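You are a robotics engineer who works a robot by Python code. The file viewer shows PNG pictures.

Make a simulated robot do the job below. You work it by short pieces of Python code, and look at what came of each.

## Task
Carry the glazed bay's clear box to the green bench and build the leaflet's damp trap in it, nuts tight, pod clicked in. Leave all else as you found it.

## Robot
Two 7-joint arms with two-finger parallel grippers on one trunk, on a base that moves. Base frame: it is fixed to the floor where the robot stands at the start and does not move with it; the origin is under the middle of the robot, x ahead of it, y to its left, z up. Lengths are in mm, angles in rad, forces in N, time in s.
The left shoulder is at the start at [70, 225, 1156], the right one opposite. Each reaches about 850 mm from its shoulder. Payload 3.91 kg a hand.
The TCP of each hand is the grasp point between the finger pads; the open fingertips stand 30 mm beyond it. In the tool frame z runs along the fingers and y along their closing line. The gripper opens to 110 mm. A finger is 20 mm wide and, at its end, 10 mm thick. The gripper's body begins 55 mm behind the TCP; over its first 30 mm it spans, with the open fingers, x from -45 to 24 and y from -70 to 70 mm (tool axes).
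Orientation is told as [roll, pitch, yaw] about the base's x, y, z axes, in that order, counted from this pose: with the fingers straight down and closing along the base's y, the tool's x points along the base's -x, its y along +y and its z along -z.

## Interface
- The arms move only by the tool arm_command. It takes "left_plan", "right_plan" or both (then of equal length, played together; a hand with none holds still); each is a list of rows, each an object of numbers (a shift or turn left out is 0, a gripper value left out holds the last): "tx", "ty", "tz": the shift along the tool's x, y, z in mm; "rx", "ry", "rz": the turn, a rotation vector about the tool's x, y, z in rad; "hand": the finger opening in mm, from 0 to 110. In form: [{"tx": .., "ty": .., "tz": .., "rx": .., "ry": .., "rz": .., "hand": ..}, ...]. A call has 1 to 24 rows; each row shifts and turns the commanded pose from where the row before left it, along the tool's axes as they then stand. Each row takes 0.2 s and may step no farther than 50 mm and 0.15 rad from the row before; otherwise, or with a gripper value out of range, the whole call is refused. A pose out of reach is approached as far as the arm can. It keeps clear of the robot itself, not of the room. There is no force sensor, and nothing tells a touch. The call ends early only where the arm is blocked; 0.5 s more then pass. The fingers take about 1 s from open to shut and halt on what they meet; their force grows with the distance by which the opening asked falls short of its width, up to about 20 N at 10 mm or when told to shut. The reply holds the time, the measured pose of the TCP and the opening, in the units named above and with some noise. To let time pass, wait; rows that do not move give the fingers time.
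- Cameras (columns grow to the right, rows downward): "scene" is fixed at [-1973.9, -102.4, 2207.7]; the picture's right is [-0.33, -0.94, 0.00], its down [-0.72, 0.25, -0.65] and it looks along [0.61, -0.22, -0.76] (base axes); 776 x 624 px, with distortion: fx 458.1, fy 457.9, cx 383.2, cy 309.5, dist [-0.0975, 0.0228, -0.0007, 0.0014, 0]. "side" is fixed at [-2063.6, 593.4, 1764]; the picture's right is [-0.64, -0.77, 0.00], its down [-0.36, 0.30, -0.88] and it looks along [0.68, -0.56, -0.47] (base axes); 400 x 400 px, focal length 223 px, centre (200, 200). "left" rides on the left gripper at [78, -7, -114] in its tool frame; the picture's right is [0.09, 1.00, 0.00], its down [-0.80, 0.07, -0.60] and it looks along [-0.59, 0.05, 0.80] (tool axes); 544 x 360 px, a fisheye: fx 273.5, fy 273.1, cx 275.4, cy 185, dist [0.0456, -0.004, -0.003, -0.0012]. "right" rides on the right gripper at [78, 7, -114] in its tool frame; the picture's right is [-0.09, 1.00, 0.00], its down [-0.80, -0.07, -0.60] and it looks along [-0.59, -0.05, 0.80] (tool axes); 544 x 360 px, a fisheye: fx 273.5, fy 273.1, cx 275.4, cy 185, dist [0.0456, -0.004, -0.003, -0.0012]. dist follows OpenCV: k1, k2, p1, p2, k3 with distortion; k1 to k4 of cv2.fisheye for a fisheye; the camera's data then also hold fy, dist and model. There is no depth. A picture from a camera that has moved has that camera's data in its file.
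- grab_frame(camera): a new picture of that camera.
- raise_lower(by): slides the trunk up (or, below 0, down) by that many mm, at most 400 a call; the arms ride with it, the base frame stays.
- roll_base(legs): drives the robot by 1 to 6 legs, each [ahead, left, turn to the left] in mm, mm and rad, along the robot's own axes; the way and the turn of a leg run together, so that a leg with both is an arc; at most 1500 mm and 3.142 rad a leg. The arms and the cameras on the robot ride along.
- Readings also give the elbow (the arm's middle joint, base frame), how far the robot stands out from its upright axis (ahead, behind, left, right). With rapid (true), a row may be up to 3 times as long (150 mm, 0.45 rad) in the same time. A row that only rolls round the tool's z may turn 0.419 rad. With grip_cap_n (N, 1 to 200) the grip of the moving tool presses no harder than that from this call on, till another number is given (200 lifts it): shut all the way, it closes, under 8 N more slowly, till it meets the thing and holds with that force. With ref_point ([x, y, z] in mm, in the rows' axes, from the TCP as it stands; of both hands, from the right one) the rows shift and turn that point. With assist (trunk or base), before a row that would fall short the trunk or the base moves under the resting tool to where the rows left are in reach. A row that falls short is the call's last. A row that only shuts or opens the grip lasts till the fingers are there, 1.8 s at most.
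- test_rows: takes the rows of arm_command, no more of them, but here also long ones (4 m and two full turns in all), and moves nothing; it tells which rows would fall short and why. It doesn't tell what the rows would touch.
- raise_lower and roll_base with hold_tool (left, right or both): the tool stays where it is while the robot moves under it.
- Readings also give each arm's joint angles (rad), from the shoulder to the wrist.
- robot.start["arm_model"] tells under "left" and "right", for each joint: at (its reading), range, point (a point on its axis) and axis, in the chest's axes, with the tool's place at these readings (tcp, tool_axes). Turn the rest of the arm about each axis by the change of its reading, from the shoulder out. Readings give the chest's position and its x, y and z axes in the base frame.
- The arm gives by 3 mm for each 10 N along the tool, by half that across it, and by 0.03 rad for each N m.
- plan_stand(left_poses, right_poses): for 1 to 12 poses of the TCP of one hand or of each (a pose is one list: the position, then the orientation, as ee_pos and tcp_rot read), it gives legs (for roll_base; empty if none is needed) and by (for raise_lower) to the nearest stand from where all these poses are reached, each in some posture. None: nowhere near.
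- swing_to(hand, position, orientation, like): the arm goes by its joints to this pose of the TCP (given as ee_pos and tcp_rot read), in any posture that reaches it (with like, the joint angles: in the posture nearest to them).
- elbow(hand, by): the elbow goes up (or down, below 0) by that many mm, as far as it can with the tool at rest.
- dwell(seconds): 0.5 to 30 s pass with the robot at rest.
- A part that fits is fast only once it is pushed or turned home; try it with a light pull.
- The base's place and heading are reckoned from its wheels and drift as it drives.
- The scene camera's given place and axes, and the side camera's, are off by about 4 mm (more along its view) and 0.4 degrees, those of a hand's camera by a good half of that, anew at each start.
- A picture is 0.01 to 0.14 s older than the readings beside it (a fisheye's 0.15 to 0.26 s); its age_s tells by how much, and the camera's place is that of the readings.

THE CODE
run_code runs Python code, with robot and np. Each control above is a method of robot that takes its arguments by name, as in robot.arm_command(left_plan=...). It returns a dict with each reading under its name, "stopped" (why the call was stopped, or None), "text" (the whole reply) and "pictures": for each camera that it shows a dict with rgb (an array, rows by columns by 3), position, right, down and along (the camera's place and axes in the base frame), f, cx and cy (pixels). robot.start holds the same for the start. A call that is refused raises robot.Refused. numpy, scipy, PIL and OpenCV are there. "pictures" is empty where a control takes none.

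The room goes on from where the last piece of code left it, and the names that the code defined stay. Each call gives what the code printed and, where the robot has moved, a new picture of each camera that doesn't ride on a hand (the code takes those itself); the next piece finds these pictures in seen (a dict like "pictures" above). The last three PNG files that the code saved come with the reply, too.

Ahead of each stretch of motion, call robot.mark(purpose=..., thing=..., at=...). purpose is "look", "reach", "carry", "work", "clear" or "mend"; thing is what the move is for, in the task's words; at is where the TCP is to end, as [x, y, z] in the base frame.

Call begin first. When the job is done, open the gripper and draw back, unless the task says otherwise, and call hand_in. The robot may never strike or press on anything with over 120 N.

Request:
begin()

```text
The code runs in /workdir/runs/start0.
clock: 0.0
left_ee_pos: [381.0, 450.3, 1167.9]
left_tcp_rot: [-0.003, 0.003, 0.0]
left_width: 110.0
left_joint angles: [0.031, 2.538, 0.007, 1.686, -1.463, 0.962, 1.73]
left_elbow: [81.7, 397.8, 1402.0]
right_ee_pos: [373.8, 37.4, 1247.3]
right_tcp_rot: [-0.002, 0.002, 0.0]
right_width: 109.8
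right_joint angles: [2.862, -0.075, -2.068, 1.391, -1.463, 1.36, 2.742]
right_elbow: [159.0, -182.5, 1440.1]
trunk travel left (down, up): [-651.0, 289.0]
robot x, y, heading: [-1.9, -2.3, -0.001]
stands out: [426.0, 265.0, 520.0, 283.0]
chest position: [3.2, 1.9, 1155.5]
chest axes: [[1.0, 0.0, -0.0028], [0.0, 1.0, -0.002], [0.0028, 0.002, 1.0]]
at 0 s; pictures: scene, side
```

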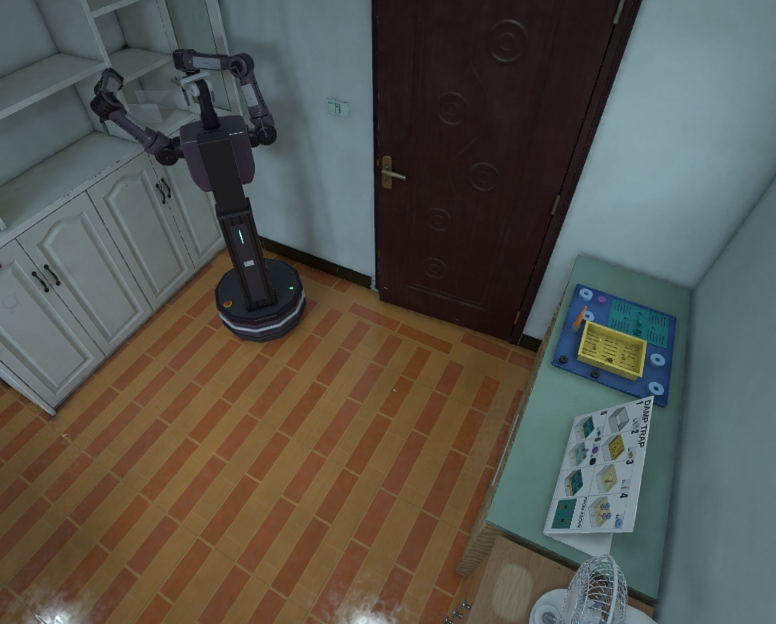

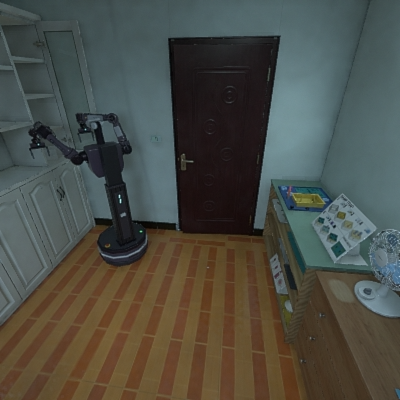

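```python
import cv2, os, json
from PIL import Image
print(robot.start.keys())
print({k:v for k,v in robot.start.items() if k not in('pictures','text')})
for k,p in robot.start['pictures'].items():
    print(k,{a:b for a,b in p.items() if a!='rgb'})
L=robot.grab_frame(camera='left'); R=robot.grab_frame(camera='right')
print(L.keys()); print(L['text'])
pl=L['pictures']['left']; pr=R['pictures']['right']
print({a:b for a,b in pl.items() if a!='rgb'})
def save(name,img,s=1):
    im=Image.fromarray(np.ascontiguousarray(img))
    if s!=1: im=im.resize((int(im.width*s),int(im.height*s)),Image.LANCZOS)
    im.save(name)
save('l.png',pl['rgb'],2); save('r.png',pr['rgb'],2)
sc=robot.start['pictures']['scene']['rgb']
save('s.png',sc[240:580,520:720],4)
```

```text
dict_keys(['stopped', 'text', 'clock', 'left_ee_pos', 'left_tcp_rot', 'left_width', 'left_joint angles', 'left_elbow', 'right_ee_pos', 'right_tcp_rot', 'right_width', 'right_joint angles', 'right_elbow', 'trunk travel left (down, up)', 'robot x, y, heading', 'stands out', 'chest position', 'chest axes', 'pictures', 'arm_model'])
{'stopped': None, 'clock': 0.0, 'left_ee_pos': [381.0, 450.3, 1167.9], 'left_tcp_rot': [-0.003, 0.003, 0.0], 'left_width': 110.0, 'left_joint angles': [0.031, 2.538, 0.007, 1.686, -1.463, 0.962, 1.73], 'left_elbow': [81.7, 397.8, 1402.0], 'right_ee_pos': [373.8, 37.4, 1247.3], 'right_tcp_rot': [-0.002, 0.002, 0.0], 'right_width': 109.8, 'right_joint angles': [2.862, -0.075, -2.068, 1.391, -1.463, 1.36, 2.742], 'right_elbow': [159.0, -182.5, 1440.1], 'trunk travel left (down, up)': [-651.0, 289.0], 'robot x, y, heading': [-1.9, -2.3, -0.001], 'stands out': [426.0, 265.0, 520.0, 283.0], 'chest position': [3.2, 1.9, 1155.5], 'chest axes': [[1.0, 0.0, -0.0028], [0.0, 1.0, -0.002], [0.0028, 0.002, 1.0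]], 'arm_model': {'left': {'at': [0.03159, 2.53771, 0.00646, 1.68616, -1.46311, 0.96237, 1.73014], 'range': [[-1.15192, 2.96706], [-0.40143, 2.56563], [-2.56563, 2.56563], [0.03491, 2.51327], [-1.46608, 1.46608], [-2.00713, 2.00713], [-3.00197, 3.00197]], 'point': [[66.8, 152.7, 0.7], [66.8, 222.7, 0.8], [64.2, 273.7, 75.0], [78.3, 392.5, 248.7], [363.8, 383.6, 248.9], [373.8, 444.5, 206.3], [374.0, 444.7, 151.3]], 'axis': [[0.0, -1.0, -0.002], [0.9994, -0.0001, 0.0344], [0.0283, -0.5663, -0.8237], [0.026, 0.8242, -0.5657], [-0.0869, -0.5619, -0.8226], [-0.9873, 0.1587, -0.0041], [-0.0046, -0.003, 1.0]], 'slides': [False, False, False, False, False, False, False], 'tcp': [374.7, 445.1, 16.3], 'tool_axes': [[-1.0, 0.0, -0.0046], [0.0, 1.0, 0.003], [0.0046, 0.003, -1.0]]}, 'right': {'at': [2.86251, -0.07575, -2.06909, 1.39068, -1.46328, 1.35961, 2.74226], 'range': [[-1.15192, 2.96706], [-0.40143, 2.56563], [-2.56563, 2.56563], [0.03491, 2.51327], [-1.46608, 1.46608], [-2.00713, 2.00713], [-3.00197, 3.00197]], 'point': [[66.8, -157.3, 0.1], [66.8, -227.3, -0.1], [91.3, -220.6, 86.3], [157.2, -187.6, 283.9], [298.7, 60.2, 298.5], [366.3, 31.7, 283.0], [366.6, 31.9, 228.0]], 'axis': [[0.0, -1.0, -0.002], [0.9621, 0.0005, -0.2728], [0.272, 0.0739, 0.9595], [-0.855, 0.4761, 0.2057], [0.1885, -0.0843, 0.9785], [0.3886, 0.9214, 0.0045], [0.0047, 0.0029, -1.0]], 'slides': [False, False, False, False, False, False, False], 'tcp': [367.2, 32.3, 93.0], 'tool_axes': [[-1.0, -0.0001, -0.0047], [-0.0001, 1.0, 0.0029], [0.0047, 0.0029, -1.0]]}}}
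scene {'position': array([-1973.9,  -102.4,  2207.7]), 'right': array([-0.3317, -0.9434,  0.    ]), 'down': array([-0.7166,  0.252 , -0.6504]), 'along': array([ 0.6136, -0.2158, -0.7596]), 'f': 458.1, 'cx': 383.2, 'cy': 309.5, 'fy': 457.9, 'dist': array([-0.0975,  0.0228, -0.0007,  0.0014,  0.    ]), 'model': 'radial', 'age_s': 0.074}
right {'position': array([ 295.7,   45.1, 1361.7]), 'right': array([ 0.0856,  0.9963, -0.0017]), 'down': array([ 0.8018, -0.0679,  0.5937]), 'along': array([ 0.5915, -0.0522, -0.8047]), 'f': 273.5, 'cx': 275.4, 'cy': 185.0, 'fy': 273.1, 'dist': array([ 0.0456, -0.004 , -0.003 , -0.0012]), 'model': 'fisheye', 'age_s': 0.235}
left {'position': array([ 304. ,  444.3, 1283.5]), 'right': array([-8.560e-02,  9.963e-01, -8.000e-04]), 'down': array([0.8023, 0.0694, 0.5929]), 'along': array([ 0.5909,  0.0501, -0.8052]), 'f': 273.5, 'cx': 275.4, 'cy': 185.0, 'fy': 273.1, 'dist': array([ 0.0456, -0.004 , -0.003 , -0.0012]), 'model': 'fisheye', 'age_s': 0.218}
side {'position': array([-2063.6,   593.4,  1764. ]), 'right': array([-0.639 , -0.7692,  0.    ]), 'down': array([-0.3634,  0.3019, -0.8814]), 'along': array([ 0.6779, -0.5632, -0.4724]), 'f': 222.7, 'cx': 200.0, 'cy': 200.0, 'age_s': 0.075}
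dict_keys(['stopped', 'text', 'taken', 'pictures'])
taken
{'position': array([ 304. ,  444.3, 1283.5]), 'right': array([-8.560e-02,  9.963e-01, -8.000e-04]), 'down': array([0.8023, 0.0694, 0.5929]), 'along': array([ 0.5909,  0.0501, -0.8052]), 'f': 273.5, 'cx': 275.4, 'cy': 185.0, 'fy': 273.1, 'dist': array([ 0.0456, -0.004 , -0.003 , -0.0012]), 'model': 'fisheye', 'age_s': 0.218}
at 0 s; pictures: l.png, r.png, s.png
```

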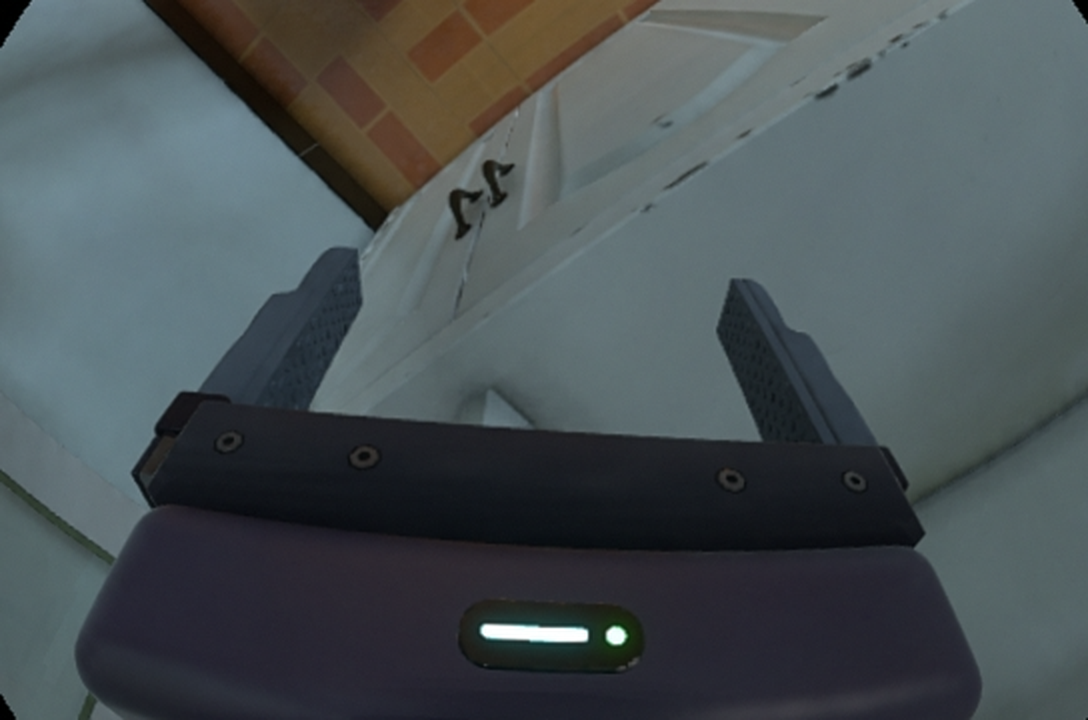

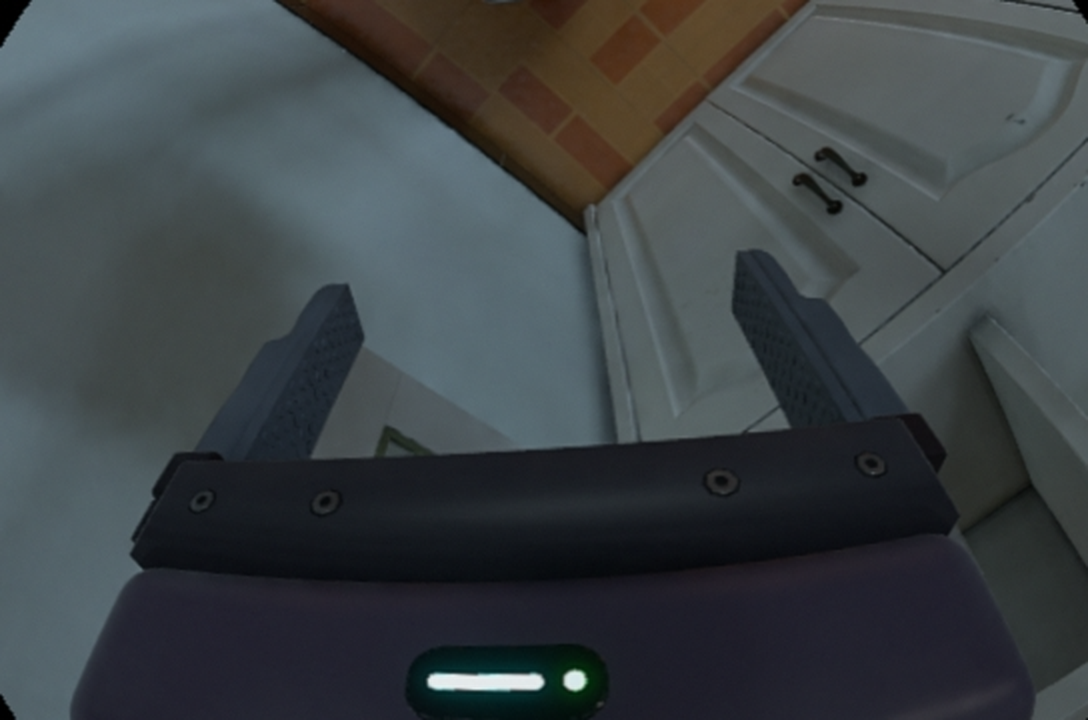

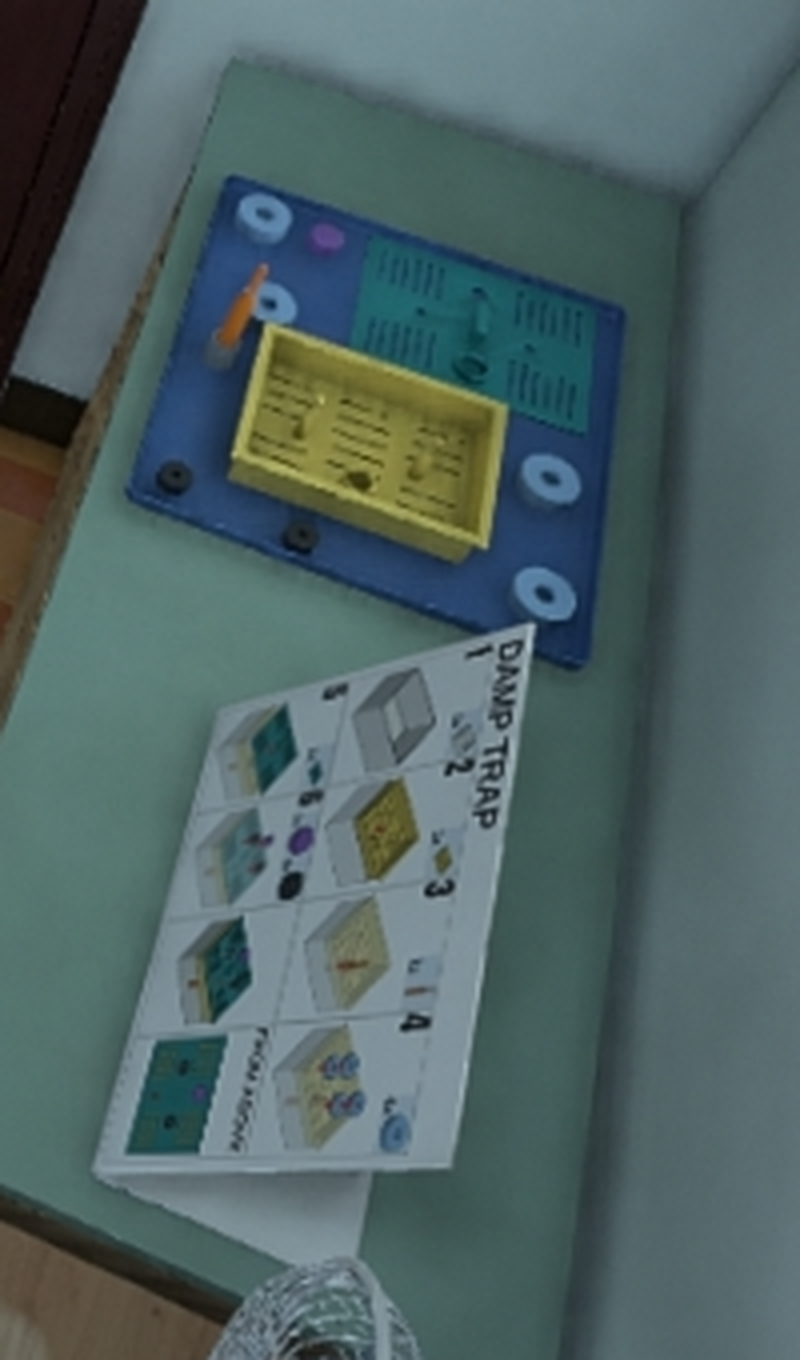

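```python
sd=robot.start['pictures']['side']['rgb']
def enh(img,g=0.7):
    return (255*(img/255.)**g).astype(np.uint8)
# average several frames to reduce the grain
def avg(cam,n=6):
    ps=[robot.grab_frame(camera=cam)['pictures'][cam] for i in range(n)]
    p=dict(ps[-1]); p['rgb']=np.mean([q['rgb'].astype(float) for q in ps],0).round().astype(np.uint8); return p
S0=avg('scene'); D0=avg('side')
save('a.png',enh(S0['rgb'][0:240,40:320]),4.5)
save('b.png',enh(D0['rgb'][0:280,0:180]),4.5)
save('c.png',enh(D0['rgb'][160:400,240:400]),5)
```

```text
at 0 s; pictures: a.png, b.png, c.png
```

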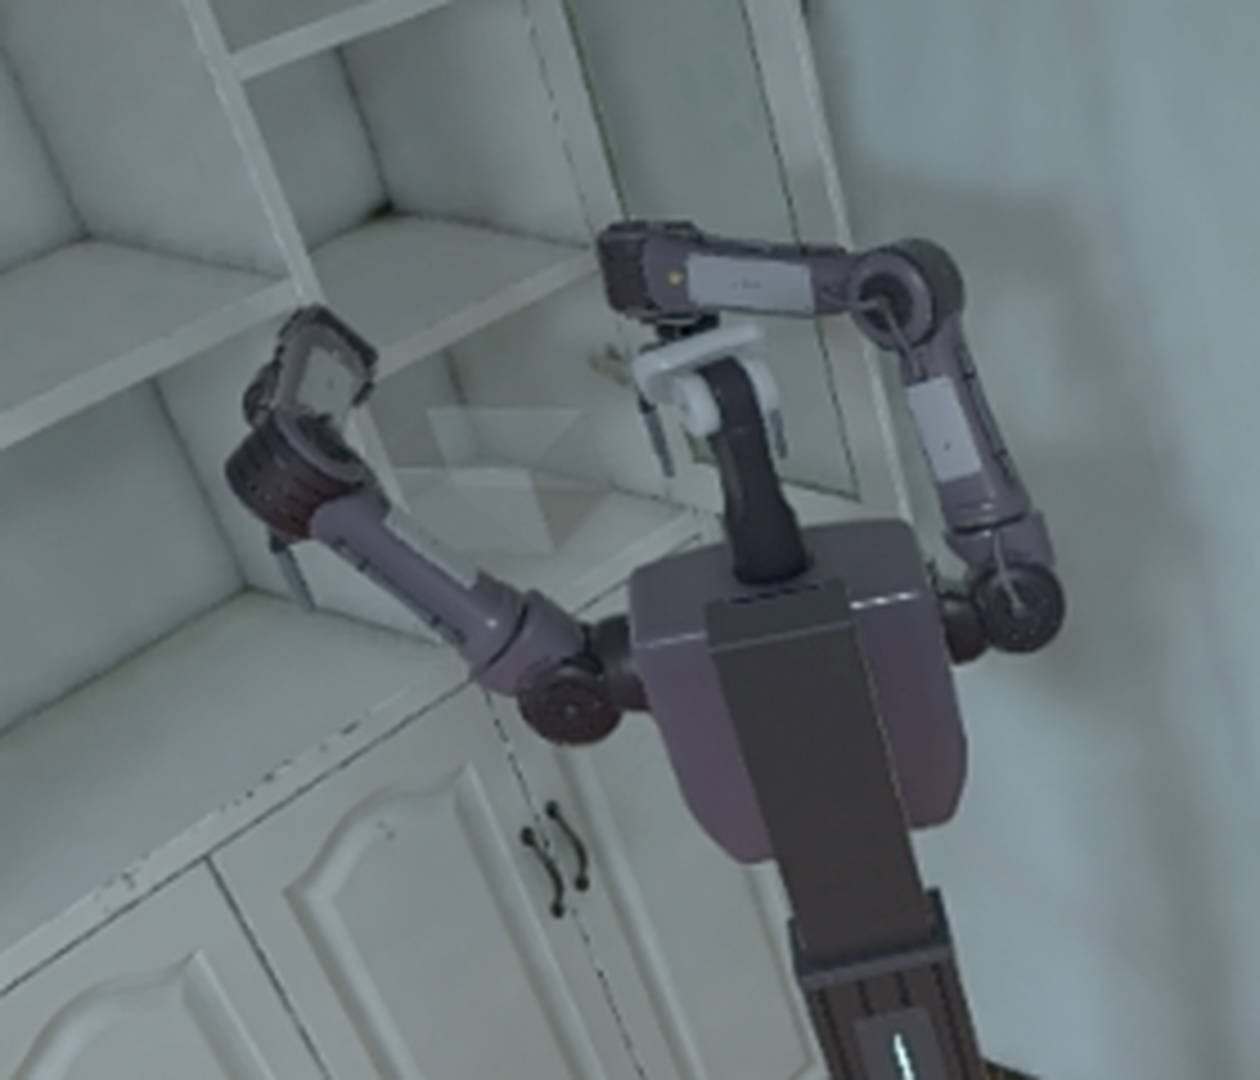

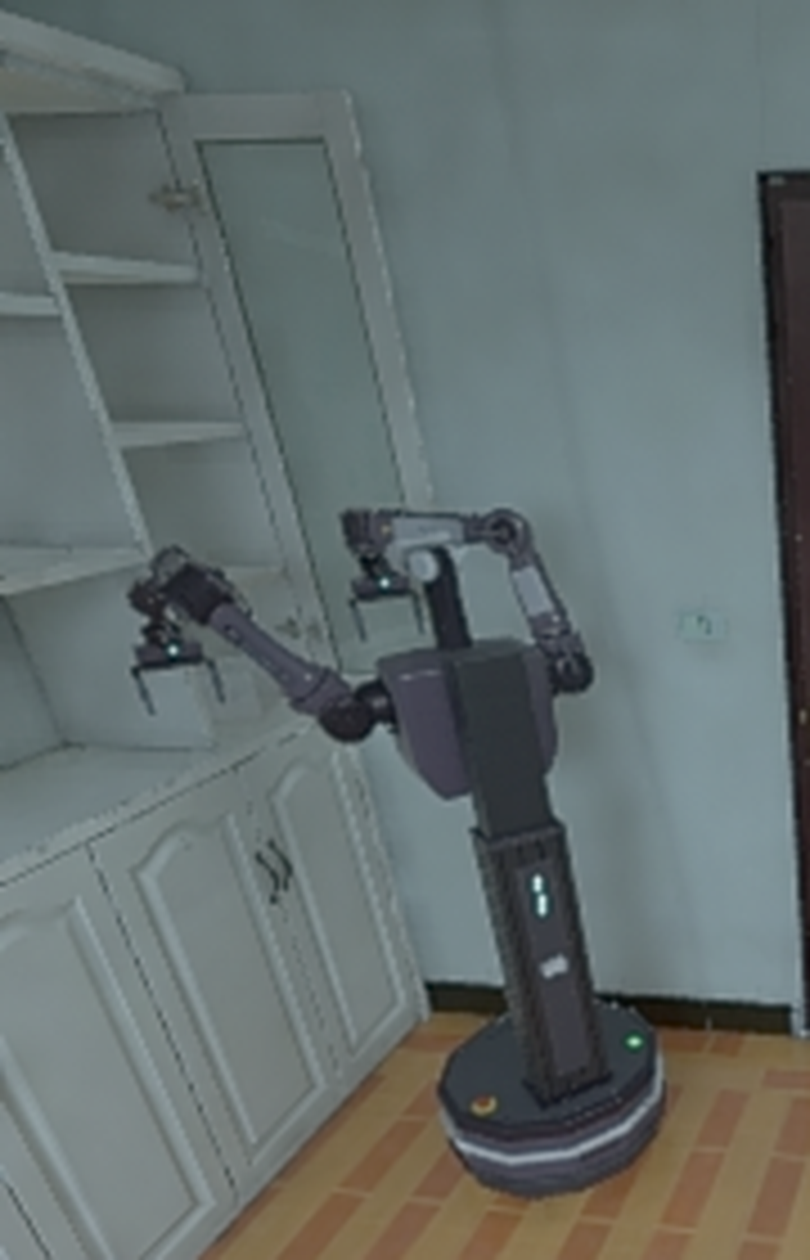

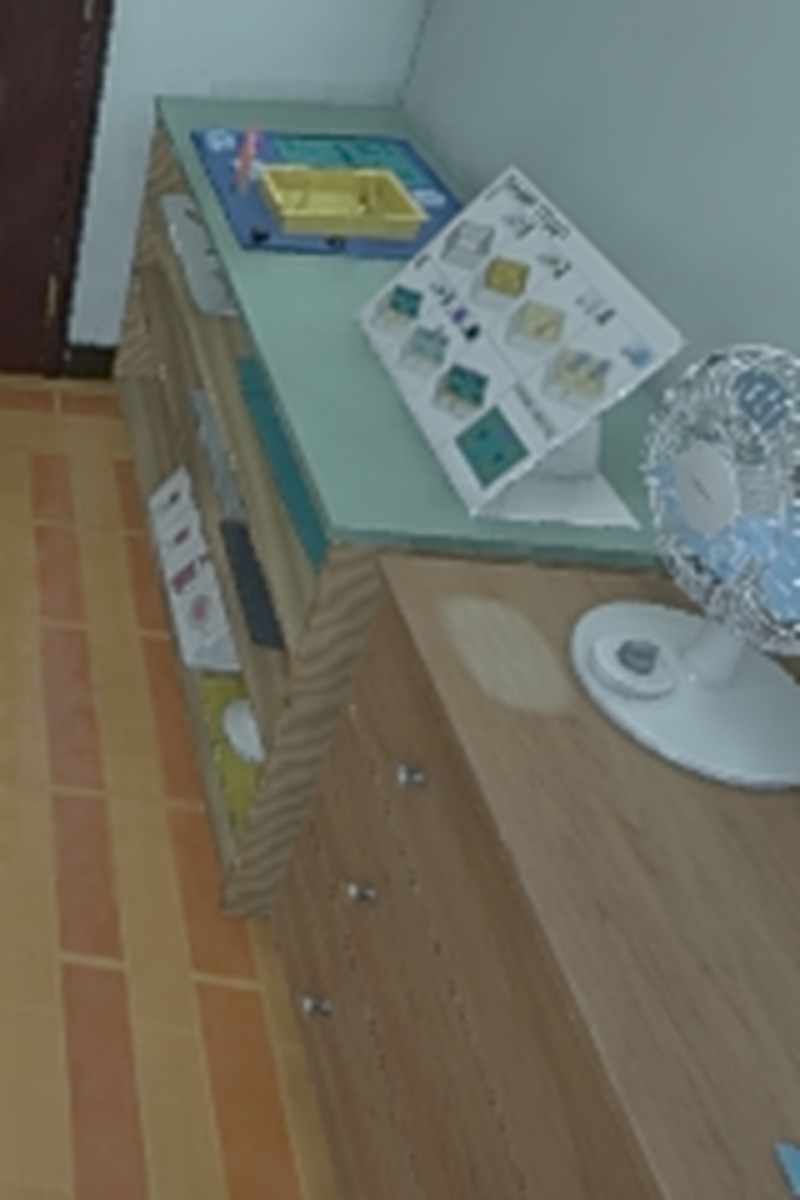

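```python
from scipy.spatial.transform import Rotation as Rot
from scipy.optimize import least_squares
np.set_printoptions(precision=1,suppress=True,linewidth=150)
def camR(p):
    M=np.array([p['right'],p['down'],p['along']],float)
    u,s,vt=np.linalg.svd(M); return u@vt
def K(p): return np.array([[p['f'],0,p['cx']],[0,p.get('fy',p['f']),p['cy']],[0,0,1.]])
def proj(p,X):
    X=np.atleast_2d(np.array(X,float)); c=(X-p['position'])@camR(p).T
    m=p.get('model')
    if m=='fisheye':
        r=np.hypot(c[:,0],c[:,1]); th=np.arctan2(r,c[:,2]); k=p['dist']
        td=th*(1+k[0]*th**2+k[1]*th**4+k[2]*th**6+k[3]*th**8)
        x=c[:,0]/np.maximum(r,1e-9)*td; y=c[:,1]/np.maximum(r,1e-9)*td
    else:
        x=c[:,0]/c[:,2]; y=c[:,1]/c[:,2]
        if m=='radial':
            k1,k2,p1,p2,k3=p['dist']; r2=x*x+y*y; g=1+k1*r2+k2*r2**2+k3*r2**3
            x,y=x*g+2*p1*x*y+p2*(r2+2*x*x), y*g+p1*(r2+2*y*y)+2*p2*x*y
    return np.stack([p['f']*x+p['cx'],p.get('fy',p['f'])*y+p['cy']],1)
def ray(p,uv):
    uv=np.atleast_2d(np.array(uv,float)); m=p.get('model')
    x=(uv[:,0]-p['cx'])/p['f']; y=(uv[:,1]-p['cy'])/p.get('fy',p['f'])
    if m=='fisheye':
        td=np.hypot(x,y); th=td.copy(); k=p['dist']
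        for i in range(20): th=td/(1+k[0]*th**2+k[1]*th**4+k[2]*th**6+k[3]*th**8)
        s=np.sin(th)/np.maximum(td,1e-9); c=np.stack([x*s,y*s,np.cos(th)],1)
    else:
        if m=='radial':
            q=cv2.undistortPointsIter(uv.reshape(-1,1,2),K(p),np.array(p['dist'],float),None,None,(3,50,1e-9)).reshape(-1,2); x,y=q[:,0],q[:,1]
        c=np.stack([x,y,np.ones_like(x)],1); c/=np.linalg.norm(c,axis=1,keepdims=True)
    return c@camR(p)
def onz(p,uv,z):
    d=ray(p,uv); t=(z-p['position'][2])/d[:,2]; return p['position']+d*t[:,None]
def onplane(p,uv,P0,n):
    d=ray(p,uv); n=np.array(n,float); t=((np.array(P0)-p['position'])@n)/(d@n); return p['position']+d*t[:,None]
def tri(obs):
    A=np.zeros((3,3)); b=np.zeros(3)
    for p,uv in obs:
        d=ray(p,uv)[0]; M=np.eye(3)-np.outer(d,d); A+=M; b+=M@p['position']
    X=np.linalg.solve(A,b)
    return X,[np.round(proj(p,X)[0]-uv,1) for p,uv in obs]
def crop(name,p,x0,y0,x1,y1,s,g=0.7,pts=None,lines=None,grid=10,stretch=False):
    img=p['rgb'][y0:y1,x0:x1]
    if stretch:
        lo,hi=np.percentile(img,[1,99.7]); img=np.clip((img.astype(float)-lo)/(hi-lo),0,1)*255; img=img.astype(np.uint8)
    else: img=enh(img,g)
    im=cv2.resize(img,None,fx=s,fy=s,interpolation=cv2.INTER_CUBIC)
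    T=lambda u,v:(int(round((u-x0+.5)*s-.5)),int(round((v-y0+.5)*s-.5)))
    if grid:
        for u in range((x0//grid+1)*grid,x1,grid):
            a=T(u,y0)[0]; cv2.line(im,(a,0),(a,8),(255,255,0),1); cv2.putText(im,str(u),(a-12,20),0,0.38,(255,255,0),1)
        for v in range((y0//grid+1)*grid,y1,grid):
            a=T(x0,v)[1]; cv2.line(im,(0,a),(8,a),(255,255,0),1); cv2.putText(im,str(v),(10,a+4),0,0.38,(255,255,0),1)
    if pts is not None:
        for q in proj(p,pts): cv2.drawMarker(im,T(*q),(255,0,0),cv2.MARKER_CROSS,9,1)
    if lines is not None:
        for ln in lines:
            ln=np.array(ln,float); P=np.concatenate([np.linspace(ln[i],ln[i+1],8) for i in range(len(ln)-1)])
            q=np.array([T(*a) for a in proj(p,P)],np.int32); cv2.polylines(im,[q],False,(255,0,0),1,cv2.LINE_AA)
    Image.fromarray(im).save(name)
S0=avg('scene',16); D0=avg('side',16)
crop('a.png',S0,110,65,210,150,11,stretch=True)
crop('b.png',D0,25,115,95,185,14,stretch=True)
```

```text
at 0 s; pictures: a.png, b.png
```

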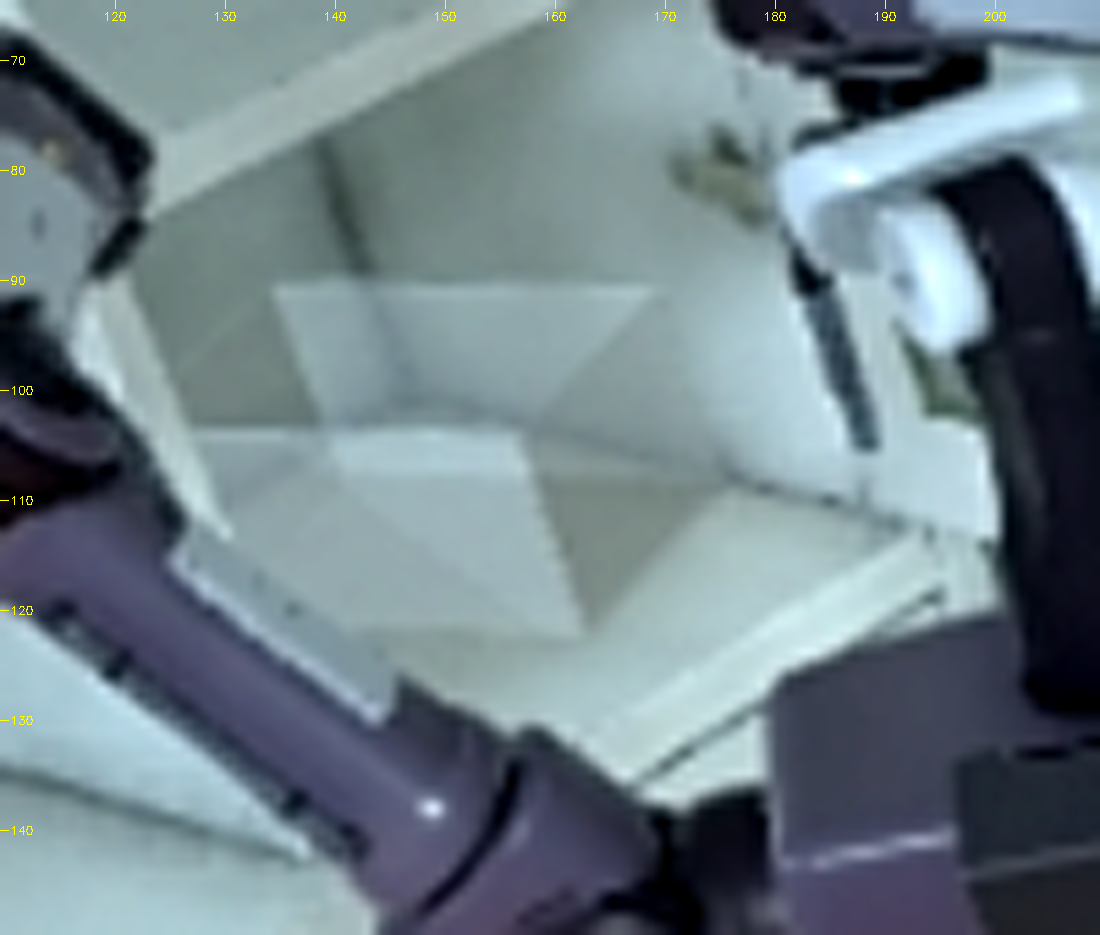

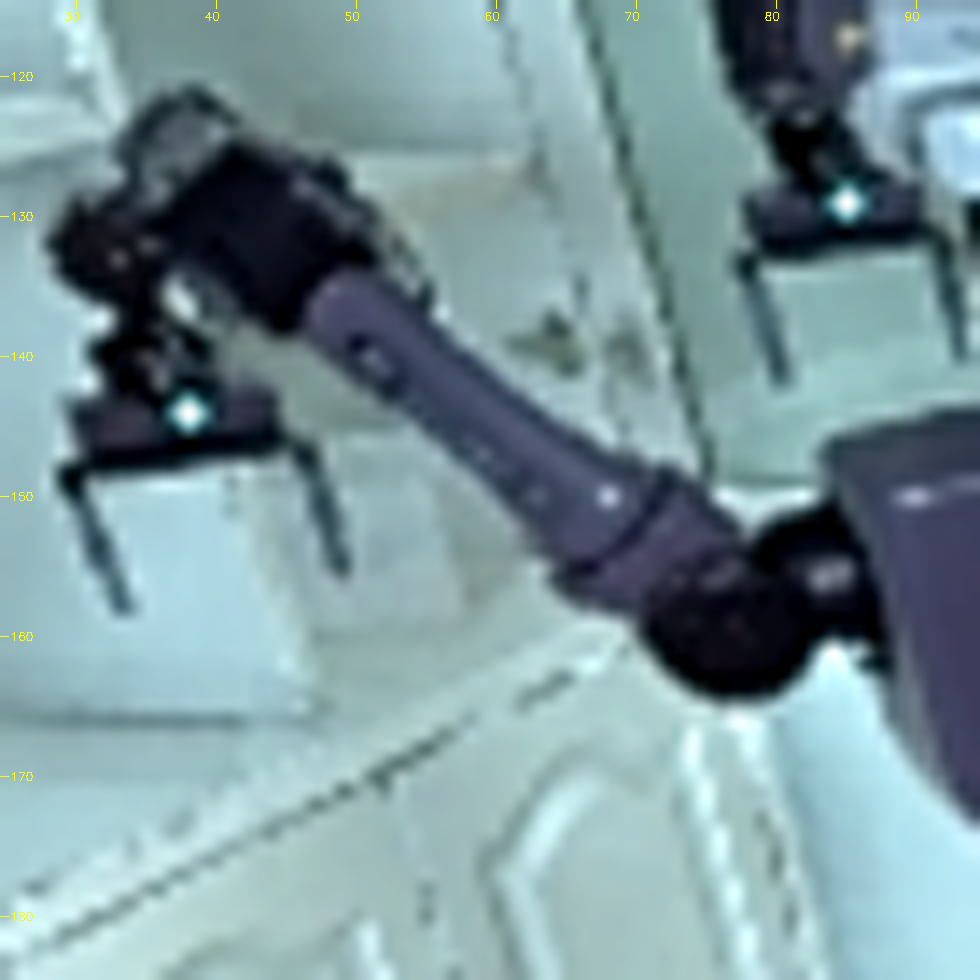

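```python
print('door gap top',tri([(S0,(85.9,190.0)),(D0,(19.6,187.3))]))
print('partition foot front',tri([(S0,(138,142.3)),(D0,(47.3,165.6))]))
print('box near bottom corner',tri([(S0,(162.7,122.3)),(D0,(58,158.7))]))
print('floor cab',onz(S0,[(52,413),(140,326),(224,250)],0))
print('floor wall',onz(S0,[(262,251),(370,291),(520,346)],0))
print('bench corner FL',tri([(S0,(578.2,254.7)),(D0,(271.2,179.3))]))
print('bench corner FR',tri([(S0,(484.5,519)),(D0,(305.5,265.7))]))
print('bench corner BL',tri([(S0,(691,291)),(D0,(319.7,180.7))]))
print('tray FL',tri([(S0,(576.5,284)),(D0,(278,185.6))]))
print('tray FR',tri([(S0,(551.7,363.5)),(D0,(288,209.3))]))
print('leaf TL',tri([(S0,(653.3,395.7)),(D0,(342.2,192.8))]))
print('leaf TR',tri([(S0,(632.7,531.3)),(D0,(376.7,228))]))
print('leaf BL',tri([(S0,(574,417)),(D0,(311.7,223))]))
print('leaf BR',tri([(S0,(543,532)),(D0,(334.5,262.3))]))
crop('a.png',S0,545,275,685,415,8,g=0.8)
crop('b.png',S0,535,390,665,560,7,g=0.8)
```

```text
door gap top (array([262.9, 673.6, 954.2]), [array([-0.5, -0.4]), array([0.3, 0.2])])
partition foot front (array([ 541.2,  406.6, 1011.2]), [array([-1. , -0.9]), array([0.6, 0.4])])
box near bottom corner (array([ 734.9,  276.5, 1007.5]), [array([-1.1, -1. ]), array([0.6, 0.5])])
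floor cab [[-295.7 1267.2    0. ]
 [ 190.   770.     0. ]
 [ 728.6  172.1    0. ]]
floor wall [[  621.6   -90.2     0. ]
 [  -10.7  -700.8     0. ]
 [ -733.9 -1406.2     0. ]]
bench corner FL (array([ -830.2, -1444.4,   813.2]), [array([-0.2, -0.3]), array([0.1, 0.1])])
bench corner FR (array([-1707.5,  -515.1,   795.6]), [array([0.3, 0.5]), array([-0.3, -0.2])])
bench corner BL (array([-1201.7, -1766.8,   831.9]), [array([0.1, 0.1]), array([-0.1, -0. ])])
tray FL (array([-1002.5, -1303.5,   838.9]), [array([-0.3, -0.4]), array([0.2, 0.1])])
tray FR (array([-1302.5,  -993.6,   818.3]), [array([-0.1, -0.2]), array([0.1, 0. ])])
leaf TL (array([-1629.2, -1046.6,  1079.8]), [array([0.1, 0.1]), array([-0., -0.])])
leaf TR (array([-1913.7,  -755.2,  1071.3]), [array([0.3, 0.4]), array([-0.3, -0.1])])
leaf BL (array([-1522.3,  -946.9,   818.6]), [array([0.8, 1. ]), array([-0.6, -0.3])])
leaf BR (array([-1807.3,  -653.4,   813.5]), [array([1. , 1.5]), array([-0.8, -0.4])])
at 0 s; pictures: a.png, b.png
```

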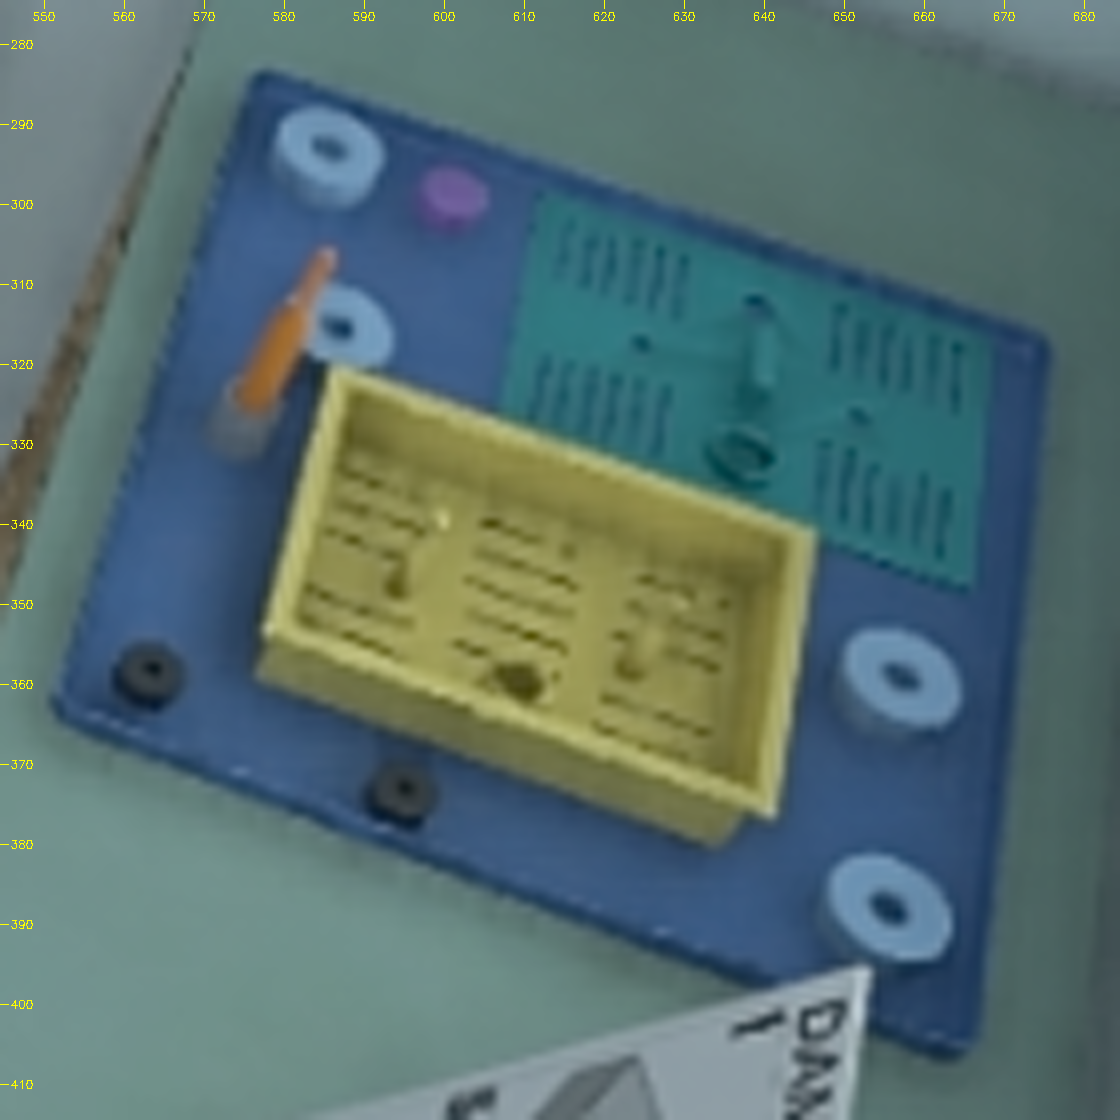

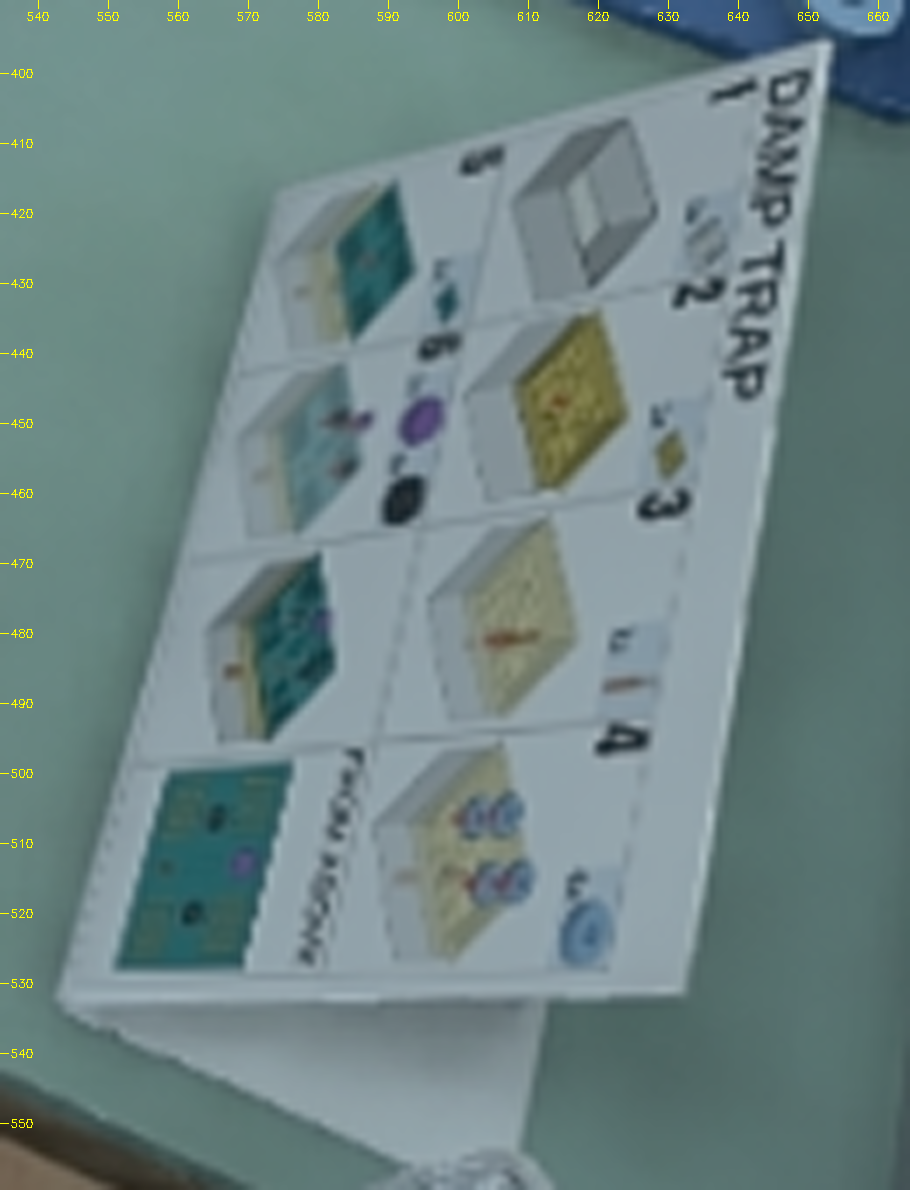

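```python
def rect(p,O,ex,ey,w,h,res,interp=cv2.INTER_CUBIC):
    xs=np.arange(0,w,res); ys=np.arange(0,h,res); X,Y=np.meshgrid(xs,ys)
    P=np.array(O,float)+X[...,None]*np.array(ex)+Y[...,None]*np.array(ey)
    q=proj(p,P.reshape(-1,3)).reshape(X.shape+(2,)).astype(np.float32)
    return cv2.remap(p['rgb'],q[...,0],q[...,1],interp)
TL=np.array([-1629.2,-1046.6,1079.8]);TR=np.array([-1913.7,-755.2,1071.3]);BL=np.array([-1522.3,-946.9,818.6])
ex=(TR-TL); w=np.linalg.norm(ex); ex/=w; ey=BL-TL; h=np.linalg.norm(ey); ey/=h
im=rect(S0,TL-10*ex-10*ey,ex,ey,w+20,h+20,0.3)
im=np.clip((im.astype(float)-20)/(175-20),0,1)*255
save('a.png',im.astype(np.uint8))
th0=np.radians(43.6)
U=np.array([np.cos(th0),np.sin(th0),0]); V=np.array([-np.sin(th0),np.cos(th0),0]); Z=np.array([0,0,1.])
def toR(X): X=np.array(X,float); return np.stack([X@U,X@V,X[...,2]],-1)
def frR(u,v,z): return u*U+v*V+z*Z
for n,X in dict(gap=[262.9,673.6,954.2],part=[541.2,406.6,1011.2],box=[734.9,276.5,1007.5],fc1=[-295.7,1267.2,0],fc2=[728.6,172.1,0],w1=[621.6,-90.2,0],w2=[-733.9,-1406.2,0],bFL=[-830.2,-1444.4,813.2],bFR=[-1707.5,-515.1,795.6],bBL=[-1201.7,-1766.8,831.9],tFL=[-1002.5,-1303.5,838.9],tFR=[-1302.5,-993.6,818.3],TL=TL,TR=TR,BL=BL).items(): print(n,toR(X))
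# bench top view, robot's view (up = away from robot = -U ; right = +V)
im=rect(S0,frR(-2150,-520,815),V,U,1400,650,1.0)
save('b.png',enh(im))
```

```text
gap [654.9 306.5 954.2]
part [ 672.3  -78.8 1011.2]
box [ 722.9 -306.6 1007.5]
fc1 [ 659.7 1121.6    0. ]
fc2 [ 646.3 -377.8    0. ]
w1 [ 387.9 -494.     0. ]
w2 [-1501.2  -512.2     0. ]
bFL [-1597.3  -473.5   813.2]
bFR [-1591.7   804.5   795.6]
bBL [-2088.7  -450.8   831.9]
tFL [-1624.9  -252.6   838.9]
tFR [-1628.4   178.7   818.3]
TL [-1901.6   365.6  1079.8]
TR [-1906.6   772.8  1071.3]
BL [-1755.4   364.1   818.6]
at 0 s; pictures: a.png, b.png
```

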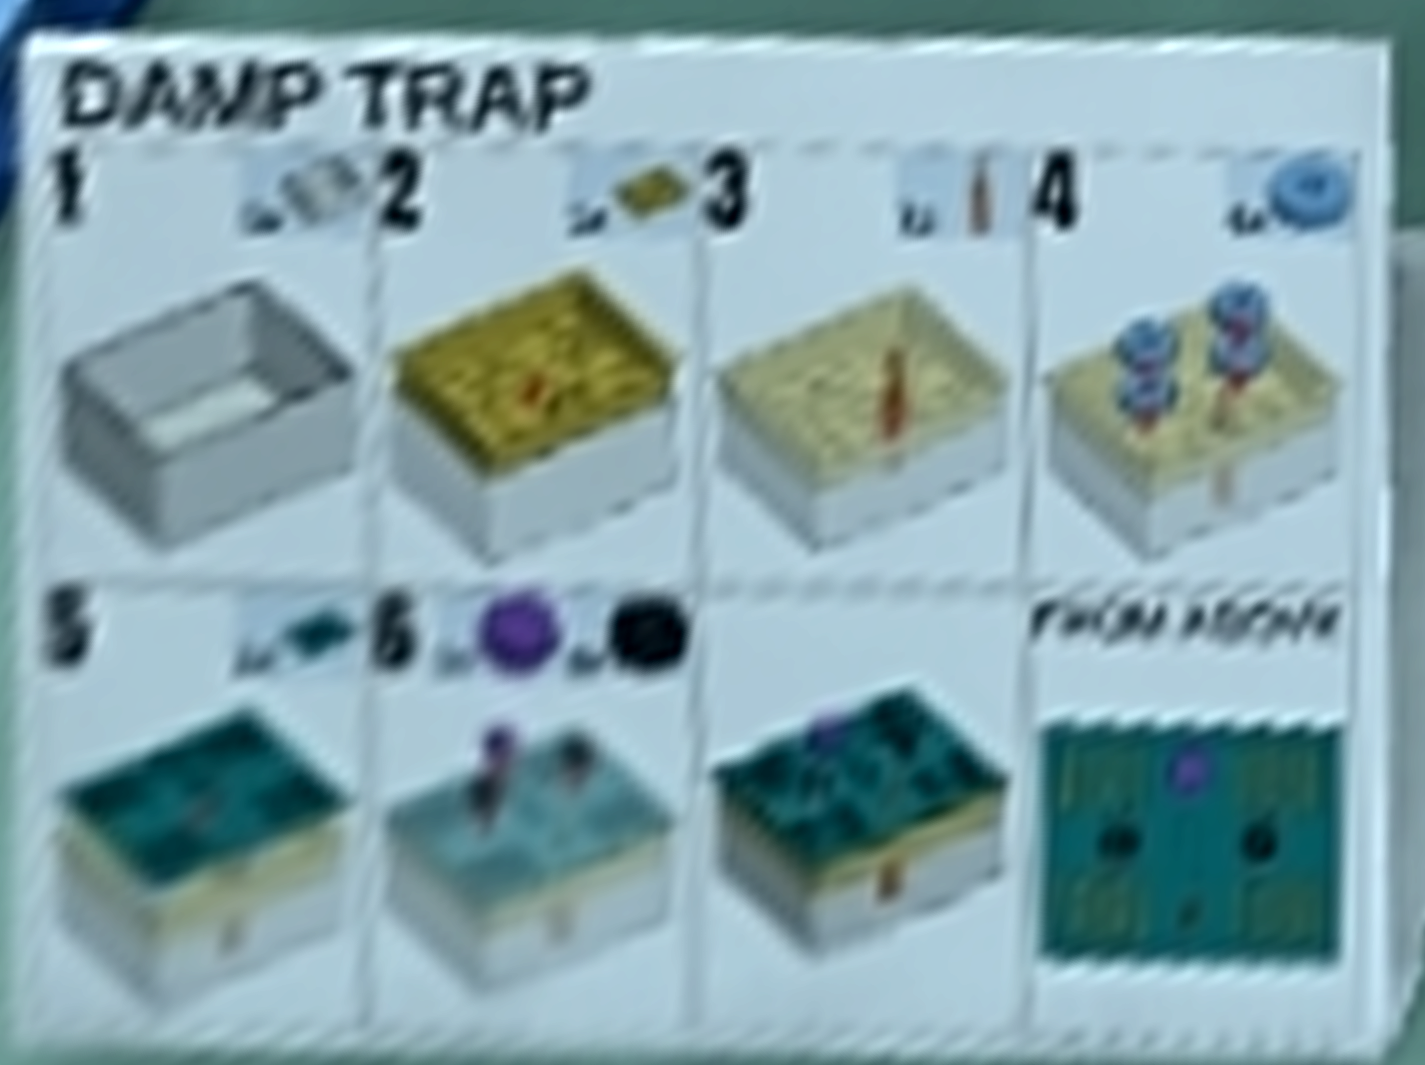

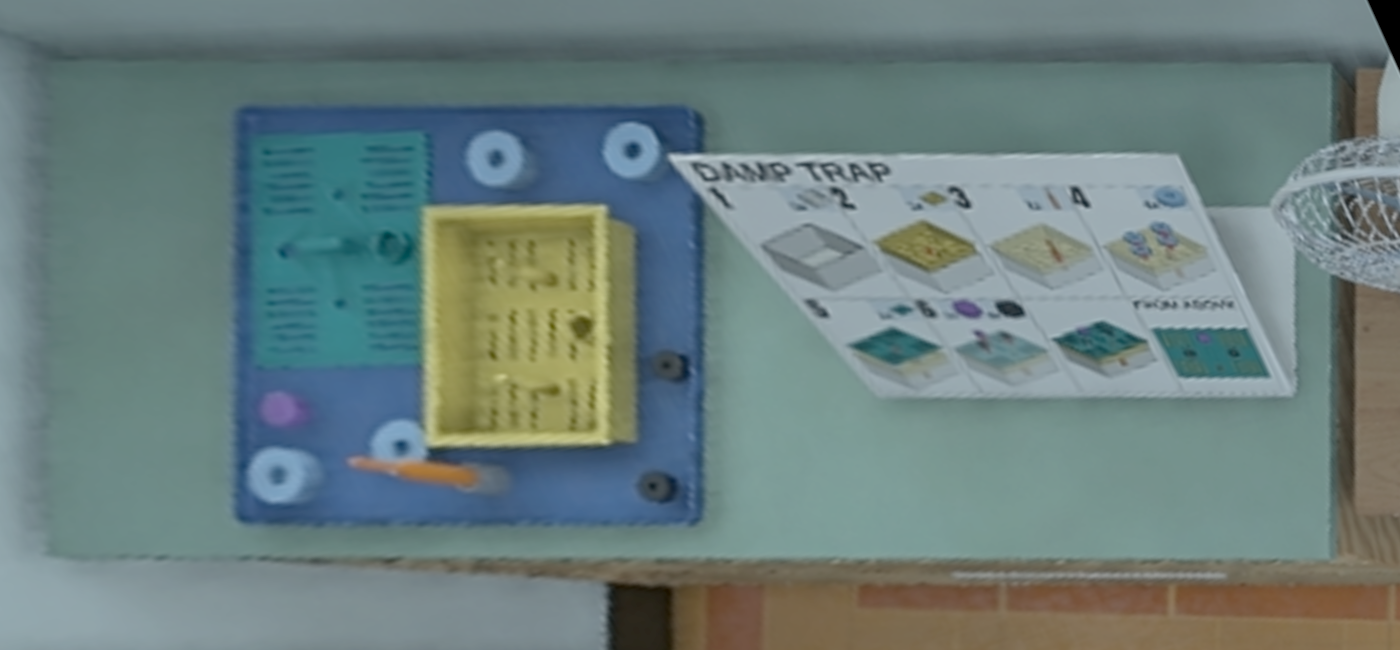

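```python
L0=avg('left',8); R0=avg('right',8)
crop('a.png',R0,400,100,544,360,5,stretch=True,grid=20)
crop('b.png',L0,180,60,340,230,6,stretch=True,grid=20)
crop('c.png',S0,60,0,270,180,6,stretch=True,grid=20)
```

```text
at 0 s; pictures: a.png, b.png, c.png
```

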